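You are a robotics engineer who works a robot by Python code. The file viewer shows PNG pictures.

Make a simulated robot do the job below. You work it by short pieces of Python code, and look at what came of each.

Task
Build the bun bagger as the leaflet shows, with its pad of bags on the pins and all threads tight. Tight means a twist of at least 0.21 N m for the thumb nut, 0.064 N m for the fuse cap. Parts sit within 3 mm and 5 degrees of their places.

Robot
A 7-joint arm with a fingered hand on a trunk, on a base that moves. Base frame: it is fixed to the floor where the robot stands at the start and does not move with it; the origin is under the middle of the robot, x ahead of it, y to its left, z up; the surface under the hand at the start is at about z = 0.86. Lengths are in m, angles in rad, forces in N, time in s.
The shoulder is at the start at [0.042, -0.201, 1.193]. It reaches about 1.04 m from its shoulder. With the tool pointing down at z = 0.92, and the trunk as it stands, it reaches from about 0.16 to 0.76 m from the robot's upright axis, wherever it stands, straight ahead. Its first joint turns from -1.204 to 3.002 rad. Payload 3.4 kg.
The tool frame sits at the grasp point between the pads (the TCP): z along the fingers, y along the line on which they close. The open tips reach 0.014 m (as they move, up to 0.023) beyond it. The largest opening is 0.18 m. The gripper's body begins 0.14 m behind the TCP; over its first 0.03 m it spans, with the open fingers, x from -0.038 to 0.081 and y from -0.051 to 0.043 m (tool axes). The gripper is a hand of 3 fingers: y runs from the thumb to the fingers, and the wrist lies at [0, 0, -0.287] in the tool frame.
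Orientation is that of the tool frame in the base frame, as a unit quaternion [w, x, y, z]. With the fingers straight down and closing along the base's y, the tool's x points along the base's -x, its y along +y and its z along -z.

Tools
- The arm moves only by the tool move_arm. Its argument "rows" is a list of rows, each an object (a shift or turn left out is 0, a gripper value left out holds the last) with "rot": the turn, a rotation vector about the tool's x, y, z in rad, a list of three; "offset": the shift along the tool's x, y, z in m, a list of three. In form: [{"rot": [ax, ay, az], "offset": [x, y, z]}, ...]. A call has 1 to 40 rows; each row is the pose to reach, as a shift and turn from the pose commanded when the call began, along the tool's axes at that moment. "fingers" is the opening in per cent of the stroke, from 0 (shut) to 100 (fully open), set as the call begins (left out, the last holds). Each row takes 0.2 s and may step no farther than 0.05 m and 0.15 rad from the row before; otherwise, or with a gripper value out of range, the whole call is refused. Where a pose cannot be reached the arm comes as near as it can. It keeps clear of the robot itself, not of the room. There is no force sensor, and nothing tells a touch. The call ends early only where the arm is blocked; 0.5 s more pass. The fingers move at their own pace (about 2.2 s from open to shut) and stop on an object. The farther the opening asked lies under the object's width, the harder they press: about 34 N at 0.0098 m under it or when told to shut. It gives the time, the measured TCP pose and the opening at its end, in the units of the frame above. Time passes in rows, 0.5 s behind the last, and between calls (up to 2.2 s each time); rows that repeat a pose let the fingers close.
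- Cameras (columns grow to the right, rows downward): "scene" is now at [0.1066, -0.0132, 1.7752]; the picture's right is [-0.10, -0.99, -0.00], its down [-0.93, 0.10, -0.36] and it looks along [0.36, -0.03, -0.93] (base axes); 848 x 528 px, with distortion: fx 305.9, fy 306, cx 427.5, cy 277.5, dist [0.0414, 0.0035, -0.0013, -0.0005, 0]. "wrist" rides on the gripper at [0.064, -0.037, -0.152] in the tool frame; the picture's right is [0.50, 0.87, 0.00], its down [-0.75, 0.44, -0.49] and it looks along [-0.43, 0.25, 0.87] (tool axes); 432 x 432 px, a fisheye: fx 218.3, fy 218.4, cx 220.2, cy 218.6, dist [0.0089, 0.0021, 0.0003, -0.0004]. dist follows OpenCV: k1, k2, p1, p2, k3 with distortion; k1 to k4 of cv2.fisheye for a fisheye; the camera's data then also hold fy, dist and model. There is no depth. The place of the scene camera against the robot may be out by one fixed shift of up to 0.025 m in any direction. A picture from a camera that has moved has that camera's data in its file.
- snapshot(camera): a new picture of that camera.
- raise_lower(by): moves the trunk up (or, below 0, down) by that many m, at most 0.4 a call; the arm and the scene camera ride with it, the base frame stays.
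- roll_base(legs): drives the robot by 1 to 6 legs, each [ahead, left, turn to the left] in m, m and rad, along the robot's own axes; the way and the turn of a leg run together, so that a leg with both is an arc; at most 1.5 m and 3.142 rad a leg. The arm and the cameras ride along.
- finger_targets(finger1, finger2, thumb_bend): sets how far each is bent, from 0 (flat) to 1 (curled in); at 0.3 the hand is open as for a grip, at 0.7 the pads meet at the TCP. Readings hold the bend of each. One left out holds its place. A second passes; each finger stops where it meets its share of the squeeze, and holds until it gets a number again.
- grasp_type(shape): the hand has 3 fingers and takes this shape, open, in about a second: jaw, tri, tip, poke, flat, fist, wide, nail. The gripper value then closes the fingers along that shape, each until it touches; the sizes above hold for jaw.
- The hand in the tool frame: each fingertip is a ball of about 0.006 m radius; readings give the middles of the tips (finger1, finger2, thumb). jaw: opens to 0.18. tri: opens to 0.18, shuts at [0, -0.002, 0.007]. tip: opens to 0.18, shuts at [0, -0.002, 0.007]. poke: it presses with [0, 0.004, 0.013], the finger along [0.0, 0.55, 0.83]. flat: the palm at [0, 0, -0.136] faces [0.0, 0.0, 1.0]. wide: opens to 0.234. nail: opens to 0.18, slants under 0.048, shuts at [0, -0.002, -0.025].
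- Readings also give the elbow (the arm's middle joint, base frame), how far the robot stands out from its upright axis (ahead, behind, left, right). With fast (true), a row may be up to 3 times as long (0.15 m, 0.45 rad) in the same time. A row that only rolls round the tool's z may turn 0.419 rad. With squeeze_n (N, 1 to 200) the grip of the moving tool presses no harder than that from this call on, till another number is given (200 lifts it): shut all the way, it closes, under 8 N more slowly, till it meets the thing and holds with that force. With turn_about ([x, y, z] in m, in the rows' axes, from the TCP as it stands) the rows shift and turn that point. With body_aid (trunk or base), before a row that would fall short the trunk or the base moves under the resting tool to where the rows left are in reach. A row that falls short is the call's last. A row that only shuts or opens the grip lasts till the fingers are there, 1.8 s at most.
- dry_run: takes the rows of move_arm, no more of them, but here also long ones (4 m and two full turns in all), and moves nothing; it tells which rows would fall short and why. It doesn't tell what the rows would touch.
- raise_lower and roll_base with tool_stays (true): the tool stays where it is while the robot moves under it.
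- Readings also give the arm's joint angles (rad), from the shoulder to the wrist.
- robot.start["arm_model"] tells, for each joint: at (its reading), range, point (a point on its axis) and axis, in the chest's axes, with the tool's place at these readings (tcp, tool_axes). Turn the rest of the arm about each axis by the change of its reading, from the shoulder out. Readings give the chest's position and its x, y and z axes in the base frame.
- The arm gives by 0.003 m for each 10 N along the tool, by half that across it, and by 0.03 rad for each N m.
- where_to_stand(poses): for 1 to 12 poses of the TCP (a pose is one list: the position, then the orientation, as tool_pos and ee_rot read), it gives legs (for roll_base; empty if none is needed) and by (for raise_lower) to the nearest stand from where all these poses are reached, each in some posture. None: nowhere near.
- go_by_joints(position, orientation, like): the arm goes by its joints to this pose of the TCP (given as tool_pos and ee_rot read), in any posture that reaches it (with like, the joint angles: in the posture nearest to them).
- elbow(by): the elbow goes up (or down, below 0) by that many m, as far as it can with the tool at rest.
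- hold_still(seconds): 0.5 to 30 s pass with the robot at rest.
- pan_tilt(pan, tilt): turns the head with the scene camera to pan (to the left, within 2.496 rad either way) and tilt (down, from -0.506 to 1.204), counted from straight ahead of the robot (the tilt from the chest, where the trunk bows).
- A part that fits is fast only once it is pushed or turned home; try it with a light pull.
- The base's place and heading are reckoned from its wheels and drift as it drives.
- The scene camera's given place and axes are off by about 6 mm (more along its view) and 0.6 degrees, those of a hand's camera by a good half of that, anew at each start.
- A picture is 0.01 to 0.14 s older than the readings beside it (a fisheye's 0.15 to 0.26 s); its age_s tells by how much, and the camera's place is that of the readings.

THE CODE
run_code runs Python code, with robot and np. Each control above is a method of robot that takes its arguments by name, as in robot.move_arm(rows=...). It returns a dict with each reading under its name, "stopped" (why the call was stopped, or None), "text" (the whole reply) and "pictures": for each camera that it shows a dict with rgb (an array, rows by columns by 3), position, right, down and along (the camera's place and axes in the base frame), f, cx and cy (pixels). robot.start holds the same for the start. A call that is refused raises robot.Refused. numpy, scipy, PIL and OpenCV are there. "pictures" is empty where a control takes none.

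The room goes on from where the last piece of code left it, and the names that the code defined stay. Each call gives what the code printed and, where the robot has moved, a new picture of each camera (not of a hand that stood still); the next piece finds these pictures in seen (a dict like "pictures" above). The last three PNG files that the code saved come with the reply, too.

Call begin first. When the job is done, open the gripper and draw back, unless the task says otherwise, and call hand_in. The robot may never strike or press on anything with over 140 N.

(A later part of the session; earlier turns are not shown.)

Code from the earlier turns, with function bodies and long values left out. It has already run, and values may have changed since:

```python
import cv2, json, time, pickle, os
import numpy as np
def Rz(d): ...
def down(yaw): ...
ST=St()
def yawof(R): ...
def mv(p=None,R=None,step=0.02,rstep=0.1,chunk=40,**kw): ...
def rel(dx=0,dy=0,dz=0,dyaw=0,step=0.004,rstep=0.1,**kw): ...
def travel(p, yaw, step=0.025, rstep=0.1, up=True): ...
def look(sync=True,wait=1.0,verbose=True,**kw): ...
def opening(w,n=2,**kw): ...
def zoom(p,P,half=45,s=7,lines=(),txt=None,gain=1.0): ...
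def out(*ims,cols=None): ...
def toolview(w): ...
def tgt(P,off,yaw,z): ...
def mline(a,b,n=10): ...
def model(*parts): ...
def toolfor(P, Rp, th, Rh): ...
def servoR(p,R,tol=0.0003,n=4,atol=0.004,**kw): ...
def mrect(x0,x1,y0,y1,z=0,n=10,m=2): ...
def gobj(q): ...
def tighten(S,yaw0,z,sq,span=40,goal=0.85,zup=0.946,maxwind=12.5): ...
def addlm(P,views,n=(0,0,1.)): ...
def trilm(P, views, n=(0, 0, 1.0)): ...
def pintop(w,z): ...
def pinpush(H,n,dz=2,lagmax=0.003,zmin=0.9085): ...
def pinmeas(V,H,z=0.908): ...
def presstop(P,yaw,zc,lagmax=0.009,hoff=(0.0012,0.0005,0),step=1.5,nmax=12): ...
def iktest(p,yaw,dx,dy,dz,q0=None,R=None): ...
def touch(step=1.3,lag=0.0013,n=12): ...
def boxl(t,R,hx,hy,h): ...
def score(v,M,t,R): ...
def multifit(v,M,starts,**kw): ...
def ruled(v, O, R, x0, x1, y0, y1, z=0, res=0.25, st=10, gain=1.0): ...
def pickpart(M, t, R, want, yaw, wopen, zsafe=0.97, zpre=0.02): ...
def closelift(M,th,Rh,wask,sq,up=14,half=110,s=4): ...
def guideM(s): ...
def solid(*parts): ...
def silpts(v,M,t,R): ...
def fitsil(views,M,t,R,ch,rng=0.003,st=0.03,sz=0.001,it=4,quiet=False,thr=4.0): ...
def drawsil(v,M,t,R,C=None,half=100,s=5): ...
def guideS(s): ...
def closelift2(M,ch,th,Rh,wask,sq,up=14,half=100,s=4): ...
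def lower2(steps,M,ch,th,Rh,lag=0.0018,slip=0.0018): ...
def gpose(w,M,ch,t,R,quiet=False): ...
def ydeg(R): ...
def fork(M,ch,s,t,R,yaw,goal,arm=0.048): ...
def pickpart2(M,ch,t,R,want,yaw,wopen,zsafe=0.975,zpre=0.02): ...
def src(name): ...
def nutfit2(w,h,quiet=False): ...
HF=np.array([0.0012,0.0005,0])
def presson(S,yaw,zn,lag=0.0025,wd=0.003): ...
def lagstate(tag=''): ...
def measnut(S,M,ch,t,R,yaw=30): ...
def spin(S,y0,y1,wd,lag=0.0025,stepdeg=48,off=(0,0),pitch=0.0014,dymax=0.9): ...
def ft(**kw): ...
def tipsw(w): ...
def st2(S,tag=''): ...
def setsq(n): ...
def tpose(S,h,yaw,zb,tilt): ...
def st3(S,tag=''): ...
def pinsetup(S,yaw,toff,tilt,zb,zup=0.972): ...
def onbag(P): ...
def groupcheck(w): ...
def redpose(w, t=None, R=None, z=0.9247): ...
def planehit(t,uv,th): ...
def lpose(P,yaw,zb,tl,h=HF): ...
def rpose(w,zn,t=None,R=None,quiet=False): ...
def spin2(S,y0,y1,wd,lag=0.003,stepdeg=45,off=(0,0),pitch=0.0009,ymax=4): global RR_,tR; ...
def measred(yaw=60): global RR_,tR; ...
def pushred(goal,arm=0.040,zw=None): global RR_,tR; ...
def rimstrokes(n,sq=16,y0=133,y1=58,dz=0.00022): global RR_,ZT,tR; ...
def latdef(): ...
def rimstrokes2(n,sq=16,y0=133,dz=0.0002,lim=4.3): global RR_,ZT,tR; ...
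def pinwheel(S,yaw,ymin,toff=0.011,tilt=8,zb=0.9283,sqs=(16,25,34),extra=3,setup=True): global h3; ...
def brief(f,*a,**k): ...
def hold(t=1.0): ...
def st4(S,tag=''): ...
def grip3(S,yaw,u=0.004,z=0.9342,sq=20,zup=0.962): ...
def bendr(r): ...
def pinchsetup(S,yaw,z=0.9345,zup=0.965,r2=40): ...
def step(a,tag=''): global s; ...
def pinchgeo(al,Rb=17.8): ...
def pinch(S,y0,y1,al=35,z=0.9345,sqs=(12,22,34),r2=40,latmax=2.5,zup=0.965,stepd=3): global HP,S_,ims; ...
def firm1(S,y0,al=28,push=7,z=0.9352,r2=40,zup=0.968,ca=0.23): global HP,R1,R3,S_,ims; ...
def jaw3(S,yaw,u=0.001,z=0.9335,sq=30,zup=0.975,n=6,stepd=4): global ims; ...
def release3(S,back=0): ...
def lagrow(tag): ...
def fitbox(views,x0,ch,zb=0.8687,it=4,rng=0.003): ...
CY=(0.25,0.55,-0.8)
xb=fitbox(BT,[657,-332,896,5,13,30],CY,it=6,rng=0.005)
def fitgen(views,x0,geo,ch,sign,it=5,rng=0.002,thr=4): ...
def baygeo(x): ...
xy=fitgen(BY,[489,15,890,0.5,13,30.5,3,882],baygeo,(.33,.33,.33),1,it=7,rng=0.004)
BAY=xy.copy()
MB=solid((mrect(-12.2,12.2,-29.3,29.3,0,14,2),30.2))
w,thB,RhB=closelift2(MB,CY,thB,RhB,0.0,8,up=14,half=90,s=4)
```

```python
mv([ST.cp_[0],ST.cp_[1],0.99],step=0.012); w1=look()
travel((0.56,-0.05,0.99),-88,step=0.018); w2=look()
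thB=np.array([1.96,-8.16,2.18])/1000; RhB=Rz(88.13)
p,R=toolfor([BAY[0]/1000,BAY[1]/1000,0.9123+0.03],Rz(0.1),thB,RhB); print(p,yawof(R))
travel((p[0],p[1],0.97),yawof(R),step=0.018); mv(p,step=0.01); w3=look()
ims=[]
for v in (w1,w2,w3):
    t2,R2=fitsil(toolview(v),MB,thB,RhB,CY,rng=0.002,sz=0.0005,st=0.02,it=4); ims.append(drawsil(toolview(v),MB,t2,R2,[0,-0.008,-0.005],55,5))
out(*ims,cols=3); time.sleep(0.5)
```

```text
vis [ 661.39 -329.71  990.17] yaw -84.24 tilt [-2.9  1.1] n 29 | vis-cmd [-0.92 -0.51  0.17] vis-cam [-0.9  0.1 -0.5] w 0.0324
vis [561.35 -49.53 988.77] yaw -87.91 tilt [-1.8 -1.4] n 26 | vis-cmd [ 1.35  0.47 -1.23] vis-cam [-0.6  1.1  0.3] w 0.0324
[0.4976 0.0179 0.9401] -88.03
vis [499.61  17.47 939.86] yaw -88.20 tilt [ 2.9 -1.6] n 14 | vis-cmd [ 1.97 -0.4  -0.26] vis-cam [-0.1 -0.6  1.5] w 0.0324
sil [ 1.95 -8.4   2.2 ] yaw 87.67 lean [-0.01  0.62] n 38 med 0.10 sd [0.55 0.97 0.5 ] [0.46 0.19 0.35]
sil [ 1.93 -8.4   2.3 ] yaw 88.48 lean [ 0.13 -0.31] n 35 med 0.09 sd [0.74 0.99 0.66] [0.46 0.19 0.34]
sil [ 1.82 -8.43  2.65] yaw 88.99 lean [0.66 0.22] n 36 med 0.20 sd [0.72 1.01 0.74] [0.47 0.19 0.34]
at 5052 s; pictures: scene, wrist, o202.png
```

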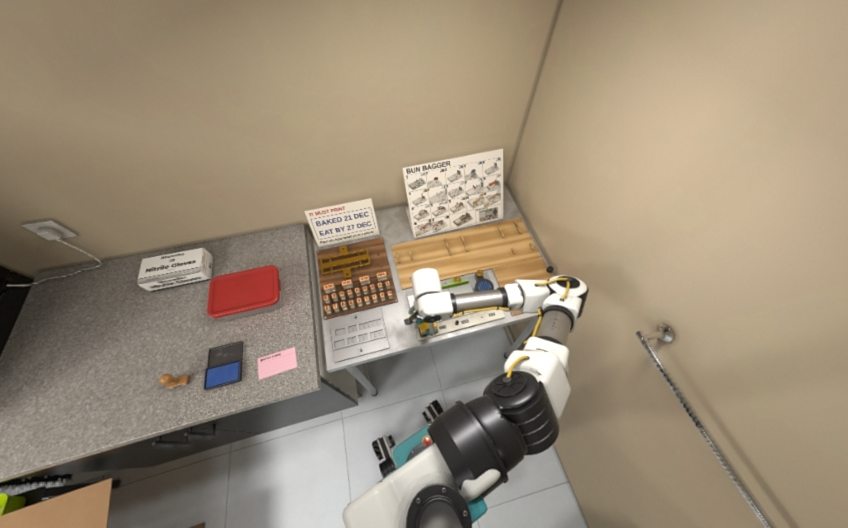

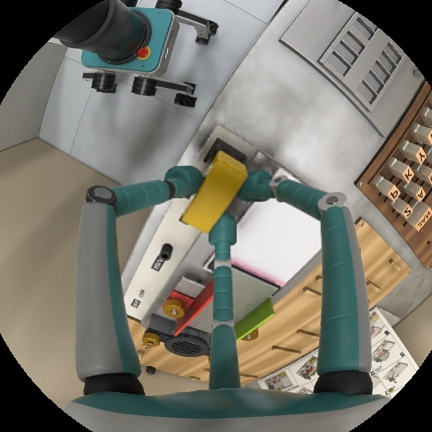

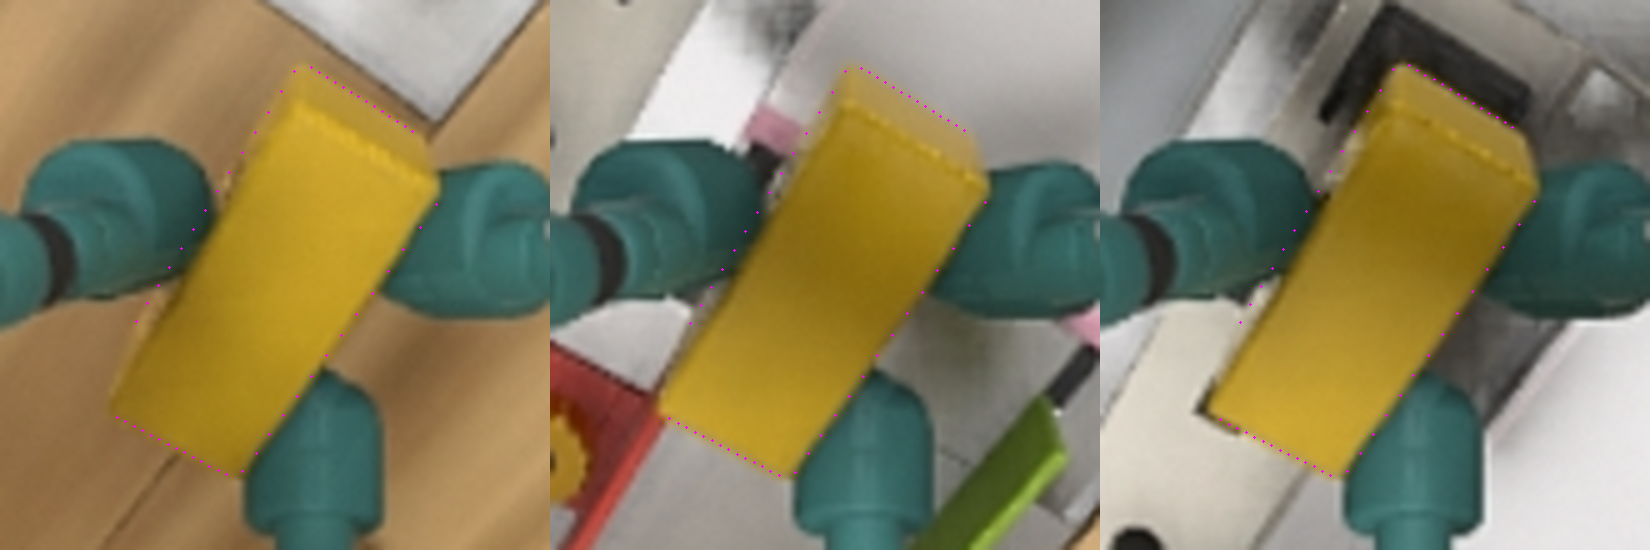

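```python
MBt=solid((model(mline([-10,-29.3,0],[10,-29.3,0],12),mline([12.2,-27,0],[12.2,27,0],30)),30.2),(mline([10,29.3,0],[-10,29.3,0],12),30.2),(mline([-12.2,27,0],[-12.2,-27,0],30),0.0))
for v in (w2,w3): t2,R2=fitsil(toolview(v),MBt,thB,RhB,CY,rng=0.002,sz=0.0003,st=0.004,it=4)
t2,R2=fitsil([toolview(v) for v in (w2,w3)],MBt,thB,RhB,CY,rng=0.002,sz=0.0003,st=0.004,it=4)
out(drawsil(toolview(w2),MBt,t2,R2,[0,-0.008,-0.005],55,8)); time.sleep(0.5)
```

```text
sil [ 1.9  -9.29  2.24] yaw 88.79 lean [-0.01 -0.05] n 57 med 0.15 sd [0.23 0.23 0.24] [0.15 0.08 0.23]
sil [ 1.66 -9.19  2.42] yaw 88.88 lean [ 0.02 -0.06] n 58 med 0.14 sd [0.23 0.23 0.24] [0.15 0.08 0.23]
sil [ 1.75 -9.22  2.41] yaw 88.88 lean [ 0.  -0.1] n 115 med 0.14 sd [0.22 0.23 0.16] [0.14 0.05 0.2 ]
at 5052 s; pictures: o203.png
```

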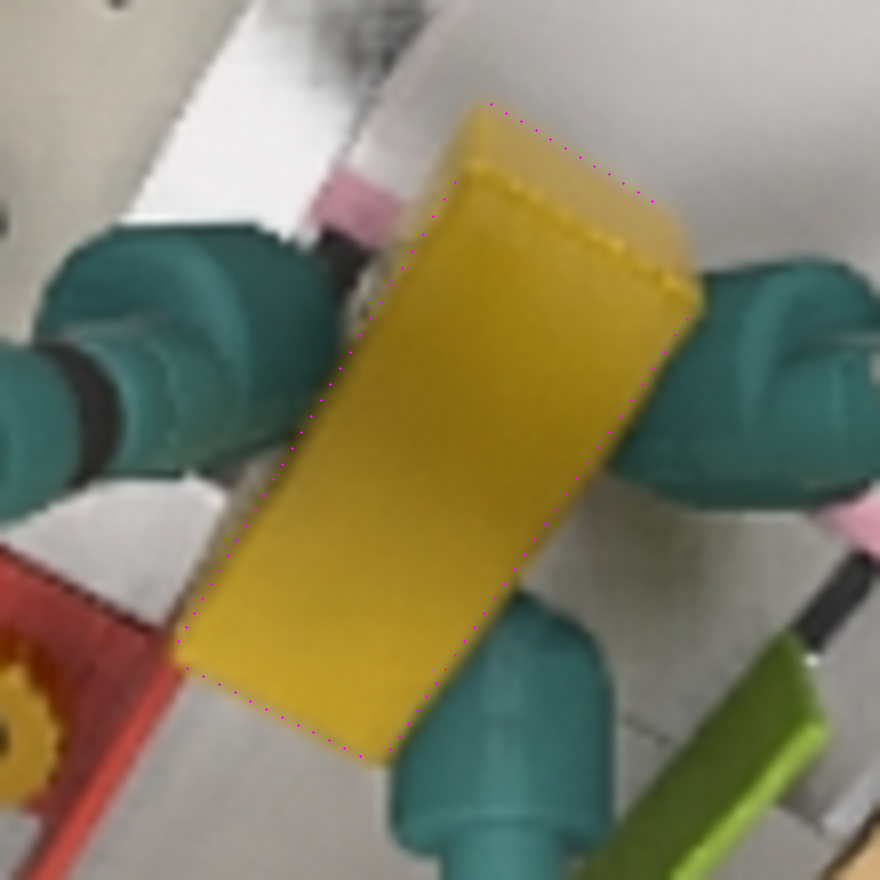

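```python
thB=np.array([1.8,-8.6,2.3])/1000; RhB=Rz(88.9)
p,R=toolfor([BAY[0]/1000,BAY[1]/1000,0.9125+0.0135],Rz(0.15),thB,RhB); ST.yaw=yawof(R)
mv(p+[0,0,0.003],R,step=0.004); w=servoR(p,R,tol=0.0003,n=4,atol=0.004)
im0=zoom(w,np.array([BAY[0],BAY[1],895])/1000,70,5)
w,t2,R2=lower2([2,2,2,2],MB,CY,thB,RhB,lag=0.002,slip=0.002)
out(im0,zoom(w,np.array([BAY[0],BAY[1],895])/1000,70,5)); time.sleep(0.5)
```

```text
servo 4 err [ 0.23 -0.31  0.21] ang [0.5 1.1 0.5] n 10
lag 0.6 z 922.1 inhand [0.1 0.2 0.8] part [488.77  15.52 925.14] yaw 0.05 lean [ 1.11 -1.08]
lag 0.0 z 919.5 inhand [-0.3 -0.   1.1] part [489.21  15.66 922.93] yaw -0.40 lean [ 0.66 -0.57]
lag 0.5 z 917.9 inhand [-0.8  0.3  1. ] part [489.39  15.95 921.26] yaw -0.77 lean [2.37 1.  ]
lag 0.0 z 915.5 inhand [-1.   0.5  1.2] part [489.69  15.8  919.01] yaw -0.40 lean [2.48 1.2 ]
at 5065 s; pictures: scene, wrist, o204.png
```

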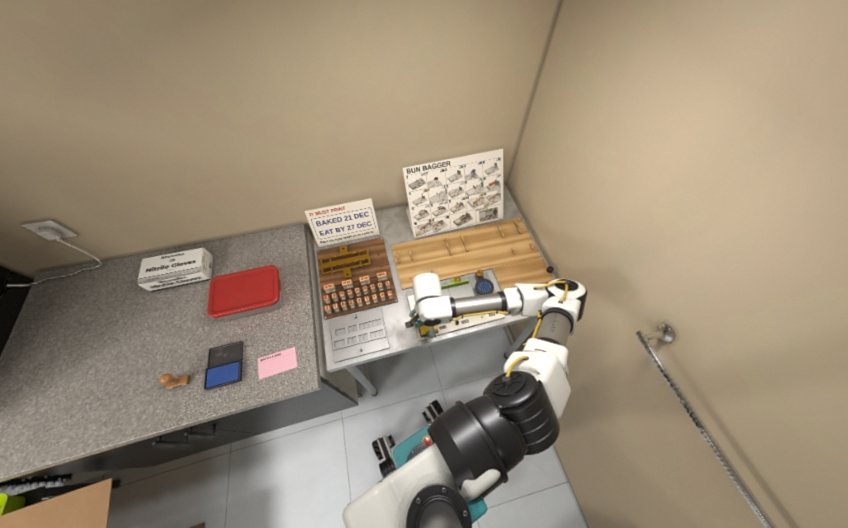

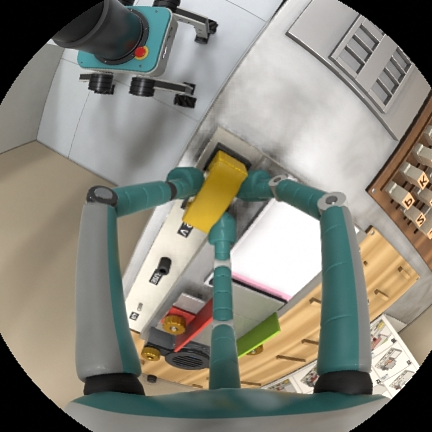

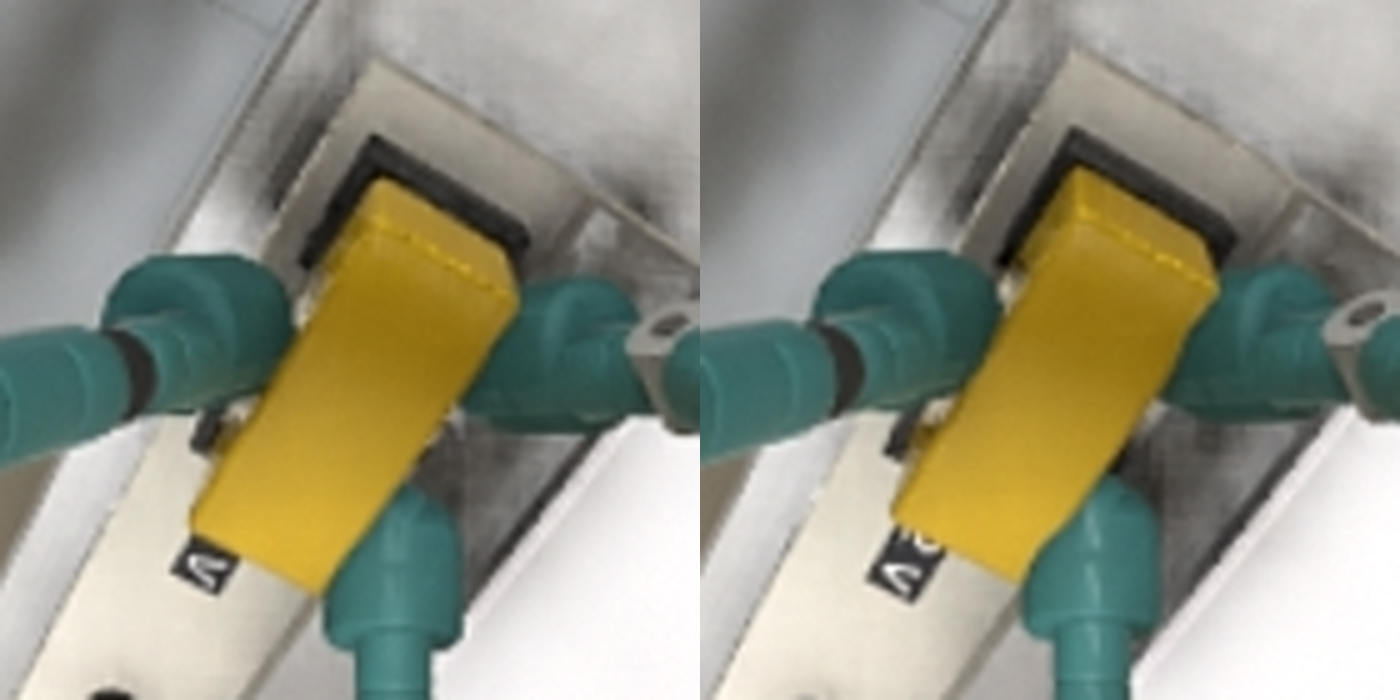

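```python
w,t3,R3=lower2([1.5,1.5,1.5,1.5,1.2,1.0],MB,CY,t2,R2,lag=0.0016,slip=0.002); print((ST.tips*1000).round(1).tolist())
out(zoom(w,np.array([BAY[0],BAY[1],895])/1000,70,6)); time.sleep(0.5)
```

```text
lag 0.5 z 914.5 inhand [-0. -0. -0.] part [489.21  16.03 917.93] yaw 0.07 lean [1.62 1.6 ]
lag 0.6 z 913.0 inhand [-0.1 -0.1  0.1] part [489.32  16.25 916.62] yaw 0.18 lean [1.24 1.69]
lag 1.0 z 912.0 inhand [ 0.3  0.2 -0.2] part [489.35  16.03 915.37] yaw 0.30 lean [1.31 1.21]
lag 1.1 z 910.6 inhand [ 0.3  0.1 -0.4] part [489.26  15.85 913.63] yaw 1.96 lean [-0.73  1.78]
lag 1.1 z 909.4 inhand [ 0.2  0.2 -0.7] part [489.58  15.97 912.15] yaw 3.09 lean [-2.62  2.51]
lag 1.1 z 908.4 inhand [-0.1  0.3 -0.9] part [489.89  16.28 911.03] yaw 3.09 lean [-1.5   3.69]
[[13.0, 8.1, 5.9], [-16.4, 8.0, 5.8], [-0.2, -23.4, 7.2]]
at 5073 s; pictures: scene, wrist, o205.png
```

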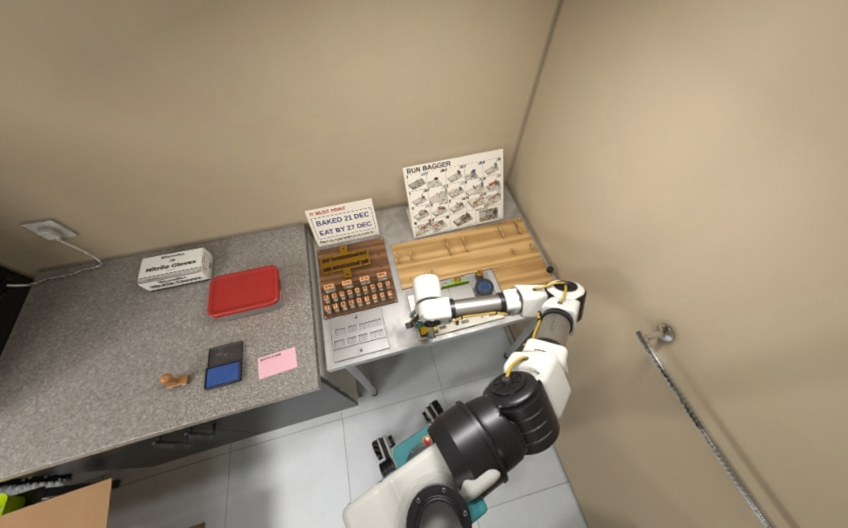

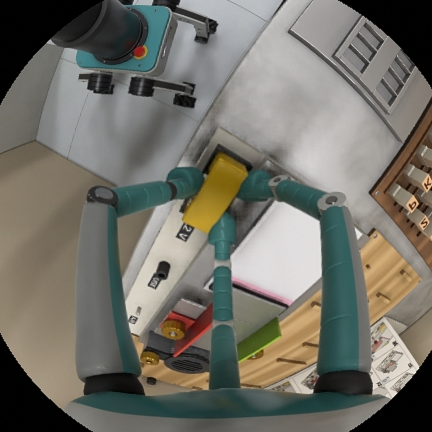

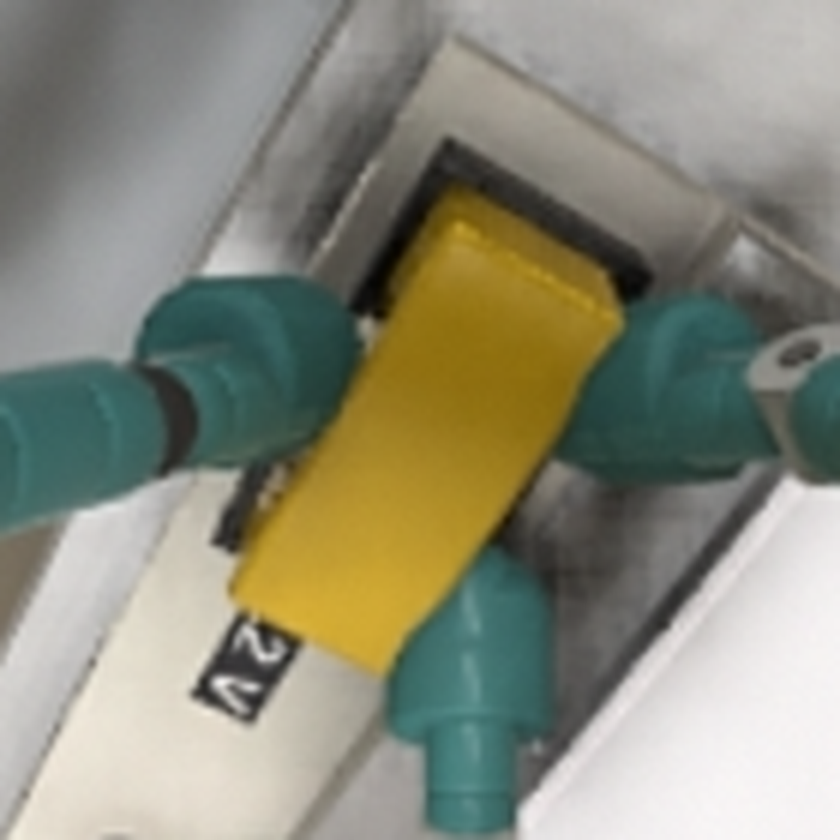

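```python
rel(dz=1.0,step=0.002); opening(0.048,n=2); hold(0.8); w=look(); mv([ST.cp_[0],ST.cp_[1],0.955],step=0.008); opening(0.08,n=2)
BZ=[look()]
for p,yaw in (((0.49,0.015,0.955),-140),((0.47,0.015,0.955),-30),((0.49,0.0,0.955),50)):
    travel(p,yaw); BZ.append(look(wait=1.2))
xz=fitbox(BZ,[489.5,15.6,913,0,12.5,29.3],CY,zb=0.893,it=6,rng=0.004)
out(*[zoom(v,xz[:3]/1000,55,5,boxl(xz[:3]/1000,Rz(xz[3]),xz[4]/1000,xz[5]/1000,0.02)) for v in BZ],cols=2); time.sleep(0.5)
```

```text
vis [497.44  17.17 908.94] yaw -88.67 tilt [-0.  -0.6] n 7 | vis-cmd [-0.44 -0.77  0.65] vis-cam [-0.8  0.6  0.3] w 0.0486
vis [496.9   17.21 954.36] yaw -88.73 tilt [ 1.3 -1.1] n 22 | vis-cmd [-0.54  0.04 -0.64] vis-cam [-0.8 -0.3 -0.4] w 0.0795
vis [490.44  14.5  955.64] yaw -139.86 tilt [-3.6  3.4] n 11 | vis-cmd [ 0.44 -0.5   0.64] vis-cam [ 0.7 -0.6  0.7] w 0.0795
vis [470.    15.92 954.99] yaw -30.14 tilt [8.9 0.2] n 7 | vis-cmd [ 0.    0.92 -0.01] vis-cam [-0.4  0.  -0.2] w 0.0795
vis [489.94  -1.32 953.85] yaw 49.85 tilt [-6.   0.7] n 7 | vis-cmd [-0.06 -1.32 -1.15] vis-cam [-0.8  0.   0. ] w 0.0795
[489.37  15.47 909.04   0.6   12.86  30.27] 208 0.26 [0.05 0.05 0.2  0.15 0.06 0.06]
at 5098 s; pictures: scene, wrist, o206.png
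```

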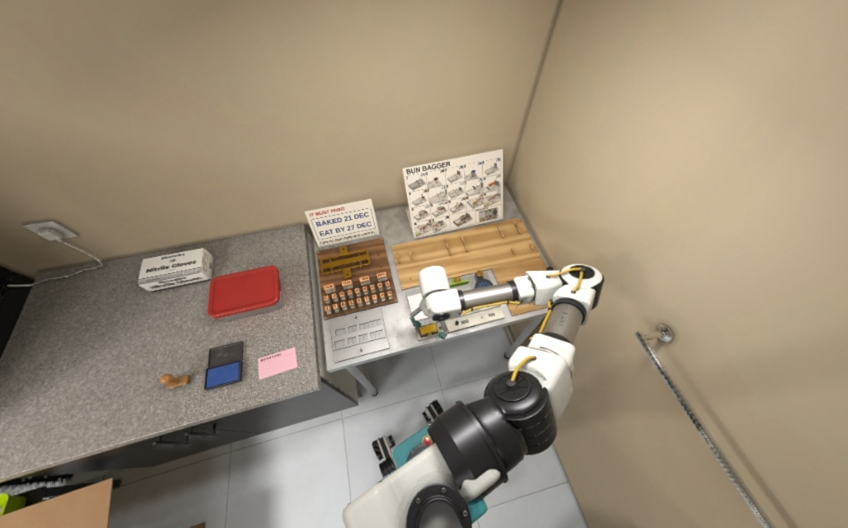

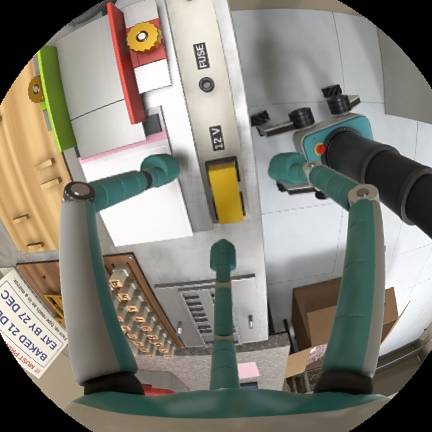

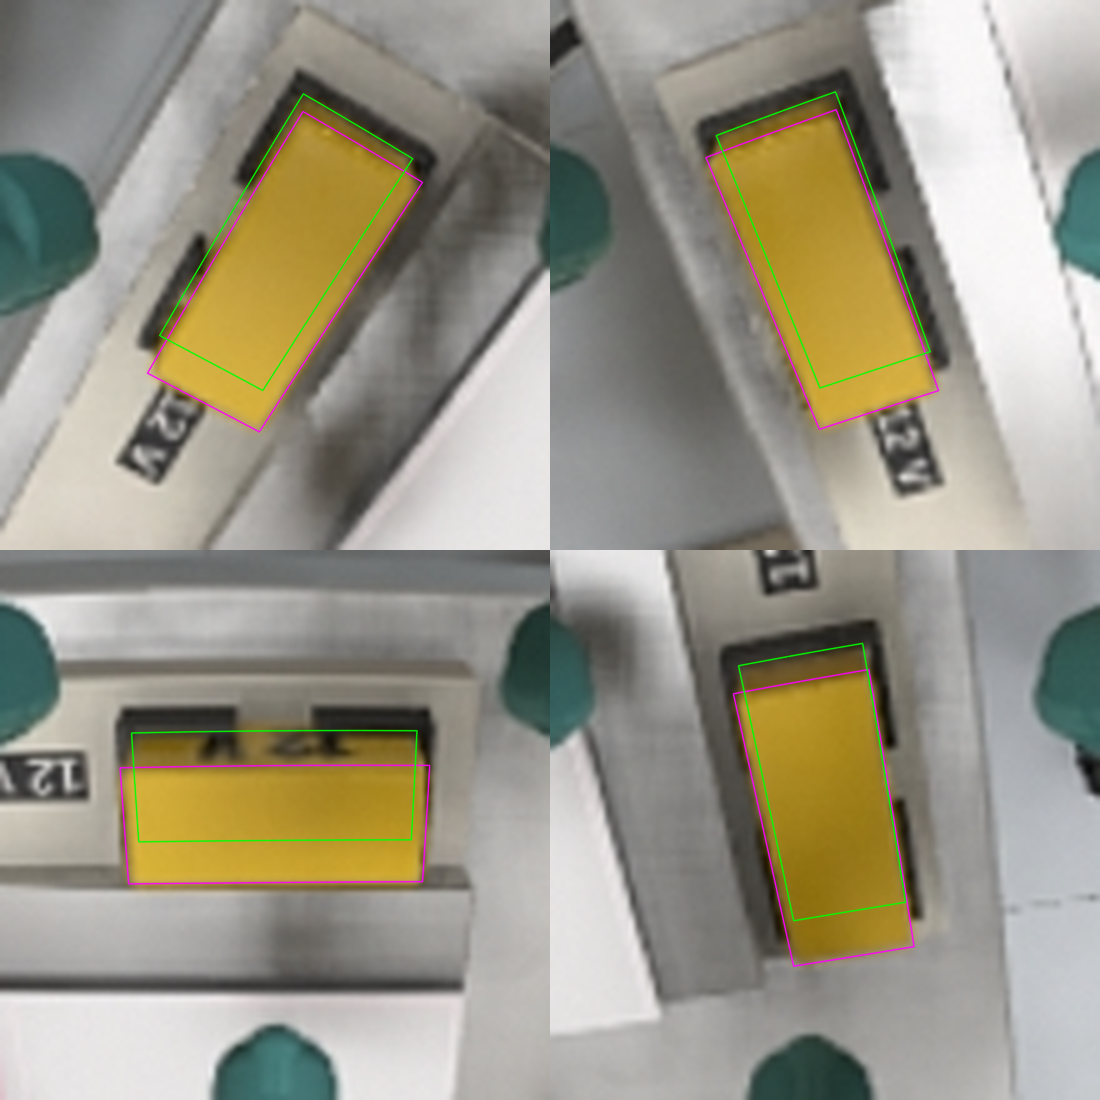

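```python
travel((0.489,0.0155,0.955),-60); opening(0,n=1,squeeze_n=20); hold(1.5); print(ST.w)
PB=np.array([0.4895,0.0156]); w=look()
mv(tgt(PB,HF,-60,0.932),step=0.006)
w=presstop(PB,-60,0.910+0.0138,lagmax=0.0065,step=1.5,nmax=12); w=look()
```

```text
0.0
vis [489.43  16.55 955.34] yaw -59.87 tilt [ 0.4 -3.2] n 9 | vis-cmd [0.43 1.05 0.34] vis-cam [-0.3  0.2 -0.5] w 0.0
servo 1 err [-0.06 -0.27  0.05] ang [ 1.7  1.9 -3. ] n 11
(z,lag,w,n) [(926.7, 0.4, 0.0, 11), (925.5, 0.7, 0.0, 9), (924.7, 1.5, 0.0, 9), (924.5, 2.7, 0.0, 9), (924.4, 4.1, 0.0, 7), (924.1, 5.3, 0.0, 8), (923.9, 6.7, 0.1, 9)]
vis [488.59  17.36 932.24] yaw -59.94 tilt [ 0.3 -2.7] n 12 | vis-cmd [0.07 0.69 0.44] vis-cam [0.2 0.4 0.6] w 0.0
at 5124 s; pictures: scene, wrist
```

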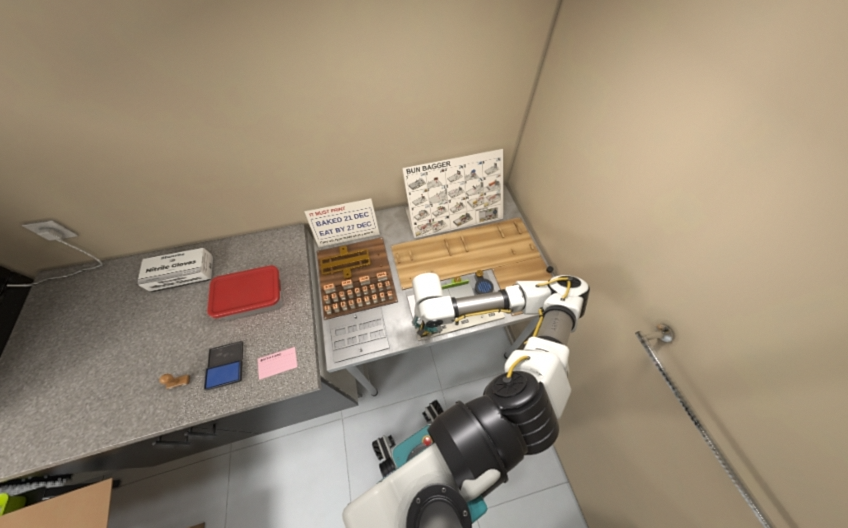

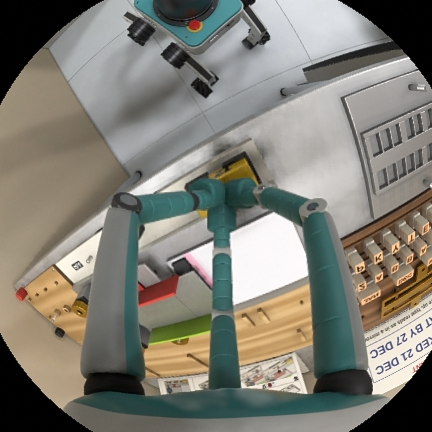

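```python
w=presstop(PB,-60,0.9248,lagmax=0.0115,step=2.2,nmax=10); w=look()
mv([ST.cp_[0],ST.cp_[1],0.945],step=0.006); opening(0.052,n=2,squeeze_n=6)
p=np.array([0.4894,0.0155,0.9105])-Rz(-89.7)@np.array([0.0012,-0.007,0.001])
travel([p[0],p[1],0.945],-89.7); w=servoR(p+[0,0,0.02],down(-89.7),tol=0.0006,n=2,atol=0.015); mv(p,step=0.005); w=servoR(p,down(-89.7),tol=0.0006,n=2,atol=0.015)
opening(0,n=1,squeeze_n=6); hold(1.8); w0=look(); print((ST.tips*1000).round(1).tolist())
ims=[zoom(w0,np.array([BAY[0],BAY[1],895])/1000,55,5)]
for k in range(2):
    rel(dz=1.5,step=0.002); w=look(sync=False); ims.append(zoom(w,np.array([BAY[0],BAY[1],895])/1000,55,5)); print((ST.tips*1000).round(1).tolist())
    t,R=fitsil(w,MBt,np.array([0.4894,0.0155,0.9105]),Rz(0.3),CY,rng=0.003,sz=0.005,st=0.01)
out(*ims,cols=3); time.sleep(0.5)
```

```text
servo 2 err [-0.13  0.19  0.45] ang [ 2.1  0.4 -1.8] n 10
(z,lag,w,n) [(926.5, 0.4, 0.0, 8), (924.7, 0.7, 0.0, 10), (924.4, 2.6, 0.0, 10), (924.3, 4.8, 0.0, 9), (923.9, 6.5, 0.4, 10), (923.6, 8.5, 0.6, 10), (923.4, 10.4, 0.9, 9), (923.3, 12.5, 1.2, 9)]
vis [488.64  17.   933.69] yaw -59.93 tilt [-0.7 -2.5] n 13 | vis-cmd [0.04 0.81 0.89] vis-cam [-0.7  0.7  0.3] w 0.0
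servo 1 err [-0.1   0.51 -0.42] ang [ 1.6  1.  -0.4] n 12
servo 0 err [-0.05 -0.5   0.46] ang [ 1.7 -0.6  0. ] n 5
vis [497.64  15.87 908.58] yaw -89.73 tilt [ 2.8 -3.6] n 6 | vis-cmd [ 1.2  -1.37 -0.46] vis-cam [-1.4  0.7  0.2] w 0.0259
[[14.3, 8.9, 6.3], [-6.1, 9.4, 7.8], [0.1, -24.7, 8.2]]
vis [497.9   15.83 908.98] yaw -89.79 tilt [ 2.2 -3.7] n 7 | vis-cmd [ 0.26 -0.04 -1.11] vis-cam [-1.3  0.8  0.1] w 0.0264
[[14.3, 8.9, 6.3], [-6.1, 9.4, 7.8], [0.1, -24.7, 8.2]]
sil [488.95  14.4  908.7 ] yaw 1.72 lean [-0.22  0.28] n 57 med 0.28 sd [0.56 0.54 0.26] [0.1  0.32 0.43]
vis [497.52  16.4  911.1 ] yaw -89.79 tilt [ 3.8 -3. ] n 7 | vis-cmd [-0.12  0.53 -0.49] vis-cam [-1.2  0.1 -0.1] w 0.0265
[[13.8, 7.1, 6.1], [-5.8, 7.6, 7.7], [0.1, -25.9, 6.8]]
sil [487.25  14.82 911.37] yaw 0.89 lean [-0.07 -0.01] n 49 med 0.15 sd [0.57 0.55 0.23] [0.09 0.32 0.45]
at 5156 s; pictures: scene, wrist, o207.png
```

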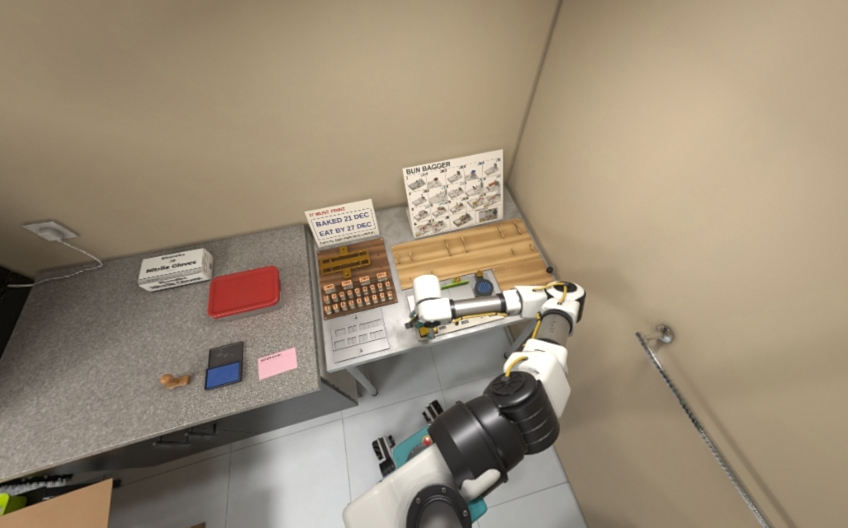

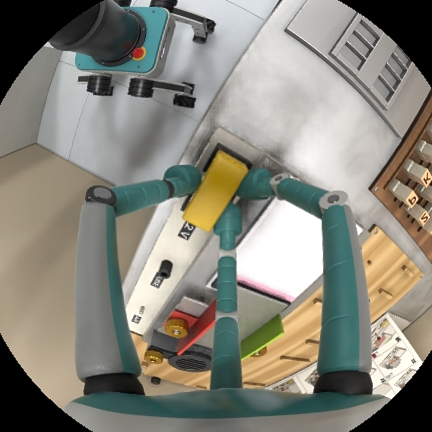

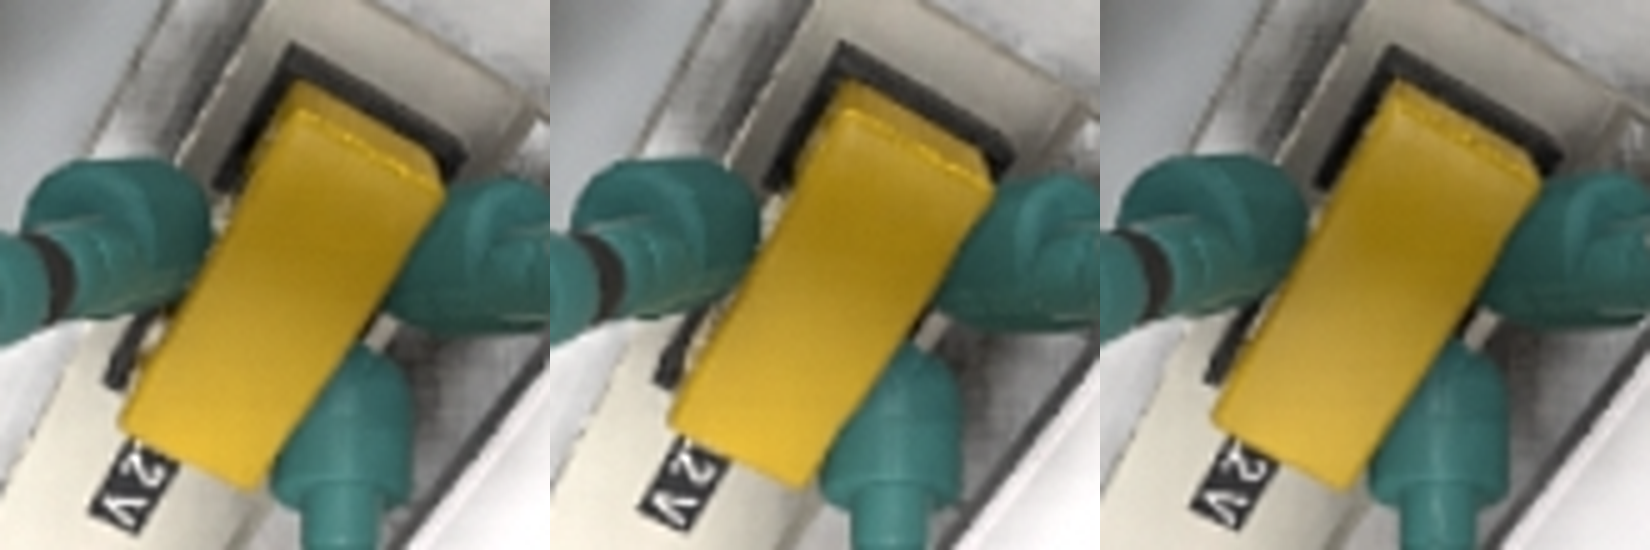

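```python
rel(dz=-3.2,step=0.002); hold(0.5); opening(0.05,n=2); hold(0.8); w=look(); mv([ST.cp_[0],ST.cp_[1],0.945],step=0.008)
opening(0,n=1,squeeze_n=20); hold(1.2); travel(tgt(PB,HF,-80,0.94),-80); w=look()
w=presstop(PB,-80,0.9248,lagmax=0.0075,step=2.0,nmax=10); w=look()
mv([ST.cp_[0],ST.cp_[1],0.955],step=0.008); opening(0.08,n=2,squeeze_n=8)
BZ=[look()]
FH=[]
for p,yaw in (((0.49,0.0,0.955),-140),((0.47,0.0,0.955),-30),((0.49,-0.01,0.955),50)):
    travel(p,yaw); BZ.append(look(wait=1.2))
xz=fitbox(BZ,[489.5,15.6,910,0,12.9,30],CY,zb=0.893,it=6,rng=0.004)
out(*[zoom(v,xz[:3]/1000,55,4,boxl(xz[:3]/1000,Rz(xz[3]),xz[4]/1000,xz[5]/1000,0.02)) for v in BZ],cols=4); time.sleep(0.5)
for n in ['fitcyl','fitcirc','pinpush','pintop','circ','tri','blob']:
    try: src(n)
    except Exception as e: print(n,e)
```

```text
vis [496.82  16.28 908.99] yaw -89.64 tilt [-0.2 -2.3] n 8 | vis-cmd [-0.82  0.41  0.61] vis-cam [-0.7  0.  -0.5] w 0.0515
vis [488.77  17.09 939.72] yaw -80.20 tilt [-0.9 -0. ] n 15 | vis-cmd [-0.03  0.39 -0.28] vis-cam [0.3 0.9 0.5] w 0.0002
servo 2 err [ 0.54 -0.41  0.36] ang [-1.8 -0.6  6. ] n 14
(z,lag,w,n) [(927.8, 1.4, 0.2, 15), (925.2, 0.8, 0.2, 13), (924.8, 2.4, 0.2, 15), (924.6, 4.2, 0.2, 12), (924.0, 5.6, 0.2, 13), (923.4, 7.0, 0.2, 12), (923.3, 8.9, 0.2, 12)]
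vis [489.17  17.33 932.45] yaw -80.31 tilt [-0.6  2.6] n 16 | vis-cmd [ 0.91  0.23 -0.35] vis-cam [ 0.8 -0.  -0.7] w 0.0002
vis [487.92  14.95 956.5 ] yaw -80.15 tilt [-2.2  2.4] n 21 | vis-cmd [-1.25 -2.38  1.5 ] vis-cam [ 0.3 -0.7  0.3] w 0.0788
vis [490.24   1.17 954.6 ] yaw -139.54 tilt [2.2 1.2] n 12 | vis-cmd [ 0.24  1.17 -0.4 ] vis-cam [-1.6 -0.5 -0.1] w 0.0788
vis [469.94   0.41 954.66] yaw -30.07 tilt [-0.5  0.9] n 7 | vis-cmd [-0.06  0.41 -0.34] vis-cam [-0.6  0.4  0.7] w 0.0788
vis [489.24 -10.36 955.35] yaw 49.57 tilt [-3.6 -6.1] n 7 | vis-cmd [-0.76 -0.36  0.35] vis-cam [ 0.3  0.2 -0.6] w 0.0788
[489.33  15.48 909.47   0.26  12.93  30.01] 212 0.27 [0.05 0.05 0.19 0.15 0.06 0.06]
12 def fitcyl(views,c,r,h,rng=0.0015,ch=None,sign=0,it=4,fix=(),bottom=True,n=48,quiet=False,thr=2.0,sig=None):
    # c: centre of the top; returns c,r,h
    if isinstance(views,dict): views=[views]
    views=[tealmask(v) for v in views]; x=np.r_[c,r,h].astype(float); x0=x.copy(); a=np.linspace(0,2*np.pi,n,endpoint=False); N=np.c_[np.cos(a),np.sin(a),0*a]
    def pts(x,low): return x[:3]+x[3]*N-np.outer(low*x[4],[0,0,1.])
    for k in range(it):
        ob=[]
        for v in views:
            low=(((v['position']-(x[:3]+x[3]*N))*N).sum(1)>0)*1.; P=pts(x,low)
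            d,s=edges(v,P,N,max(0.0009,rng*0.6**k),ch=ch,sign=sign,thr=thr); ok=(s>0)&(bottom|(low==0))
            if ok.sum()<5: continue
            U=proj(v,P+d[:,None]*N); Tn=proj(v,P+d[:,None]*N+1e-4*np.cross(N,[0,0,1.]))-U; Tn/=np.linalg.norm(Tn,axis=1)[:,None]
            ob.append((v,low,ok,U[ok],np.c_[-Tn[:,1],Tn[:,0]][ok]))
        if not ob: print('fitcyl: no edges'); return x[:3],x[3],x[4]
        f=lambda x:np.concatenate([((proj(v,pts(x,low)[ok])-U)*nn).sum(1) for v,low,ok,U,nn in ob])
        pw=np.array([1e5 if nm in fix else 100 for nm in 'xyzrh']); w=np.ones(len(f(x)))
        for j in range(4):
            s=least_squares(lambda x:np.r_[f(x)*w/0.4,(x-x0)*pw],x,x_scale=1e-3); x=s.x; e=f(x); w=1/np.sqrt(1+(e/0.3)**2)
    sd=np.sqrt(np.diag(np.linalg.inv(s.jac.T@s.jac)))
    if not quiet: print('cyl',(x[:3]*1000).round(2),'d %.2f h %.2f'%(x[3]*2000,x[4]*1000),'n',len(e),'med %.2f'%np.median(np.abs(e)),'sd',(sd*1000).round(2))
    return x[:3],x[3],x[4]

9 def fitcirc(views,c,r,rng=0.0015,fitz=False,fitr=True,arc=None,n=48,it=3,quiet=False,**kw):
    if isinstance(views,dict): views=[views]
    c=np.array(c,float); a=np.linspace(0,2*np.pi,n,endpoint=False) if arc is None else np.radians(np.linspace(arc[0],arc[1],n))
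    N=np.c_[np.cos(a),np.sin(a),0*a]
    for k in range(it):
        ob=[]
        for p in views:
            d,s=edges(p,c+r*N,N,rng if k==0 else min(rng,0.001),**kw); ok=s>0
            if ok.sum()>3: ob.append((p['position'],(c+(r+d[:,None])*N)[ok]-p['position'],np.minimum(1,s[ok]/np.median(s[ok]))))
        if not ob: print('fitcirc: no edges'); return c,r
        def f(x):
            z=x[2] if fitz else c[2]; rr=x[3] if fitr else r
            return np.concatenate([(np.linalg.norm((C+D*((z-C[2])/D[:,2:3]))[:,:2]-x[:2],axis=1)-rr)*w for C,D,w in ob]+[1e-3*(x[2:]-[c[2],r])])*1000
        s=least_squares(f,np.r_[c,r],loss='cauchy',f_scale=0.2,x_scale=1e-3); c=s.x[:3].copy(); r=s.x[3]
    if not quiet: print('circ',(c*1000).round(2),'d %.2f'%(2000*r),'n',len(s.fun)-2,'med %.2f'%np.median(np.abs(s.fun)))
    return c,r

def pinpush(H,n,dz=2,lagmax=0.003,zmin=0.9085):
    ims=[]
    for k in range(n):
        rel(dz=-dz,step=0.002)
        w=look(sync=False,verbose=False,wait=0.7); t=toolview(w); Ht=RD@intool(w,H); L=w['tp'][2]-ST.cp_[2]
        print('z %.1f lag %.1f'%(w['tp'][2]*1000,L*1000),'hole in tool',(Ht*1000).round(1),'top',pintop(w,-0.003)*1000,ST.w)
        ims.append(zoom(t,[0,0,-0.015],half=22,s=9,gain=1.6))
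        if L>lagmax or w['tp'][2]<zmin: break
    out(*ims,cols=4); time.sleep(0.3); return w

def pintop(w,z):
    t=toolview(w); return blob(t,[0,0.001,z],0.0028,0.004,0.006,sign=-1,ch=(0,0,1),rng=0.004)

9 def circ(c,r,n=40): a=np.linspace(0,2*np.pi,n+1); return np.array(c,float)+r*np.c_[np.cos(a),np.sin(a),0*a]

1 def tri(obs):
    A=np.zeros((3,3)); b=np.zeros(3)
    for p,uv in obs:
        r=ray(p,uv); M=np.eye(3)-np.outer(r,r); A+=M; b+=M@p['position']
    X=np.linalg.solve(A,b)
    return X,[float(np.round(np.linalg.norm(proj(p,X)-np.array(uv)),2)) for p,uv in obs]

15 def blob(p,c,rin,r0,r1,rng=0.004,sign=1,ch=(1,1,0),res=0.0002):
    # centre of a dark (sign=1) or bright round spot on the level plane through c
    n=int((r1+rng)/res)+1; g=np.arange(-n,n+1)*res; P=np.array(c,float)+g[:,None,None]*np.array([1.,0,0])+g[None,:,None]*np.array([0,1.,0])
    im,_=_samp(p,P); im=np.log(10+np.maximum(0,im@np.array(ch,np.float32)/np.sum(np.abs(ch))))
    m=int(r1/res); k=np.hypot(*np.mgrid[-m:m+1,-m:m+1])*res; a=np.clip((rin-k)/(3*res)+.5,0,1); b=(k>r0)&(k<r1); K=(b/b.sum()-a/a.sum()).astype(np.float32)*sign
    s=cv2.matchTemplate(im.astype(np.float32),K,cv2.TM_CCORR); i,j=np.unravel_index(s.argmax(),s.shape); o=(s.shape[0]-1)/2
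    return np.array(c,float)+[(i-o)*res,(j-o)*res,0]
at 5204 s; pictures: scene, wrist, o208.png
```

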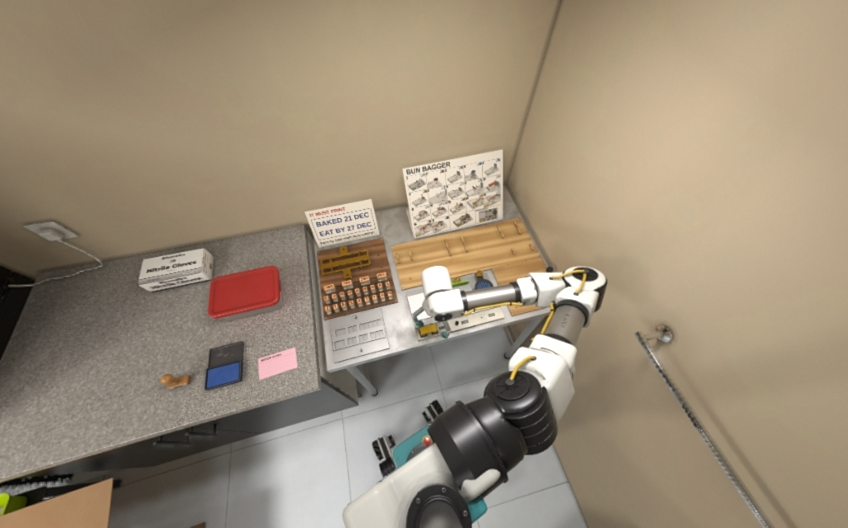

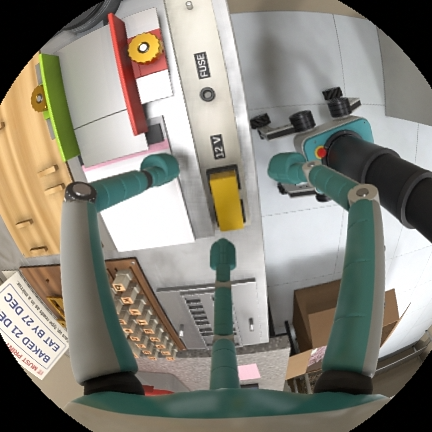

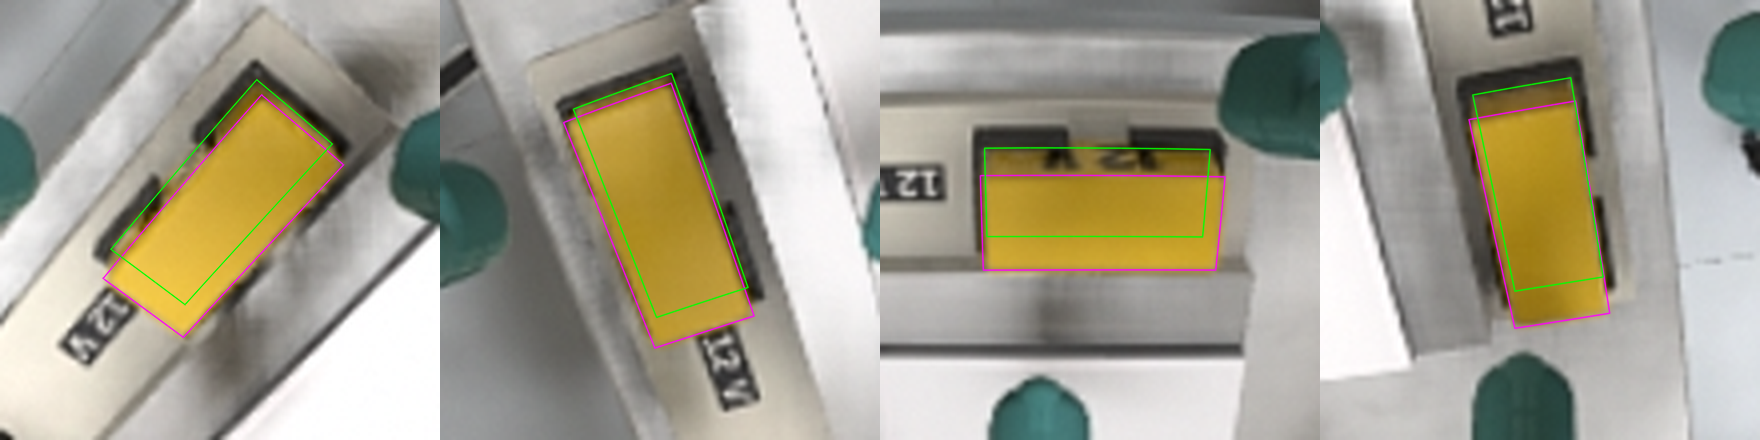

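```python
opening(0.036,n=1); FH=[]; AS=[]
travel((0.4898,-0.0943,0.955),50); mv([0.4898,-0.0943,0.925],step=0.008)
for yaw in (50,-10,-70,-130,-190):
    travel((0.4898,-0.0943,0.925),yaw); FH.append(look(wait=1.2))
mv([0.4898,-0.0943,0.965],step=0.01); travel((0.486,-0.1937,0.965),-190); mv([0.486,-0.1937,0.935],step=0.008)
for yaw in (-190,-120,-60,0,60):
    travel((0.486,-0.1937,0.935),yaw); AS.append(look(wait=1.2))
mv([0.486,-0.1937,0.975],step=0.01)
out(*([zoom(v,[0.4898,-0.0943,0.895],20,8,gain=1.8) for v in FH]+[zoom(v,[0.4895,-0.1937,0.887],20,8) for v in AS]),cols=5); time.sleep(0.5)
```

```text
vis [490.56 -94.27 923.62] yaw 50.16 tilt [6.8 0.4] n 6 | vis-cmd [ 0.76  0.03 -1.38] vis-cam [-0.2  1.   1.7] w 0.0338
vis [489.57 -93.93 925.4 ] yaw -10.00 tilt [0.7 4.2] n 4 | vis-cmd [-0.23  0.37  0.4 ] vis-cam [-0.6  0.5 -0.1] w 0.0338
vis [489.77 -93.72 926.38] yaw -69.69 tilt [-1.3  1.8] n 6 | vis-cmd [-0.03  0.58  1.38] vis-cam [-0.9  1.3  0.5] w 0.0344
vis [490.91 -96.06 924.39] yaw -130.38 tilt [-1.1 -0.8] n 5 | vis-cmd [ 1.11 -1.76 -0.61] vis-cam [-0.7  0.5  0.3] w 0.0344
vis [489.49 -93.83 925.15] yaw 170.35 tilt [-2.4  3.9] n 2 | vis-cmd [-0.31  0.47  0.15] vis-cam [-0.   0.1 -0.7] w 0.0347
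vis [ 487.07 -193.64  934.72] yaw 170.34 tilt [-1.7  3.3] n 11 | vis-cmd [ 1.07  0.06 -0.28] vis-cam [-0.5  1.   0.5] w 0.0347
vis [ 484.83 -192.16  934.76] yaw -120.34 tilt [ 0.9 -2.4] n 10 | vis-cmd [-1.17  1.54 -0.24] vis-cam [-1.4  1.6  0.3] w 0.0347
vis [ 486.22 -193.7   935.29] yaw -59.99 tilt [3.9 1.4] n 9 | vis-cmd [0.22 0.   0.29] vis-cam [-1.1  0.3  0.4] w 0.0347
vis [ 485.09 -193.93  935.01] yaw 0.04 tilt [-5.1 -1.8] n 7 | vis-cmd [-0.91 -0.23  0.01] vis-cam [-1.9  1.  -0.1] w 0.0347
vis [ 485.44 -194.37  935.22] yaw 59.84 tilt [-0.2 -0.8] n 5 | vis-cmd [-0.56 -0.67  0.22] vis-cam [-0.5 -0.9 -0.1] w 0.0347
at 5257 s; pictures: scene, wrist, o209.png
```

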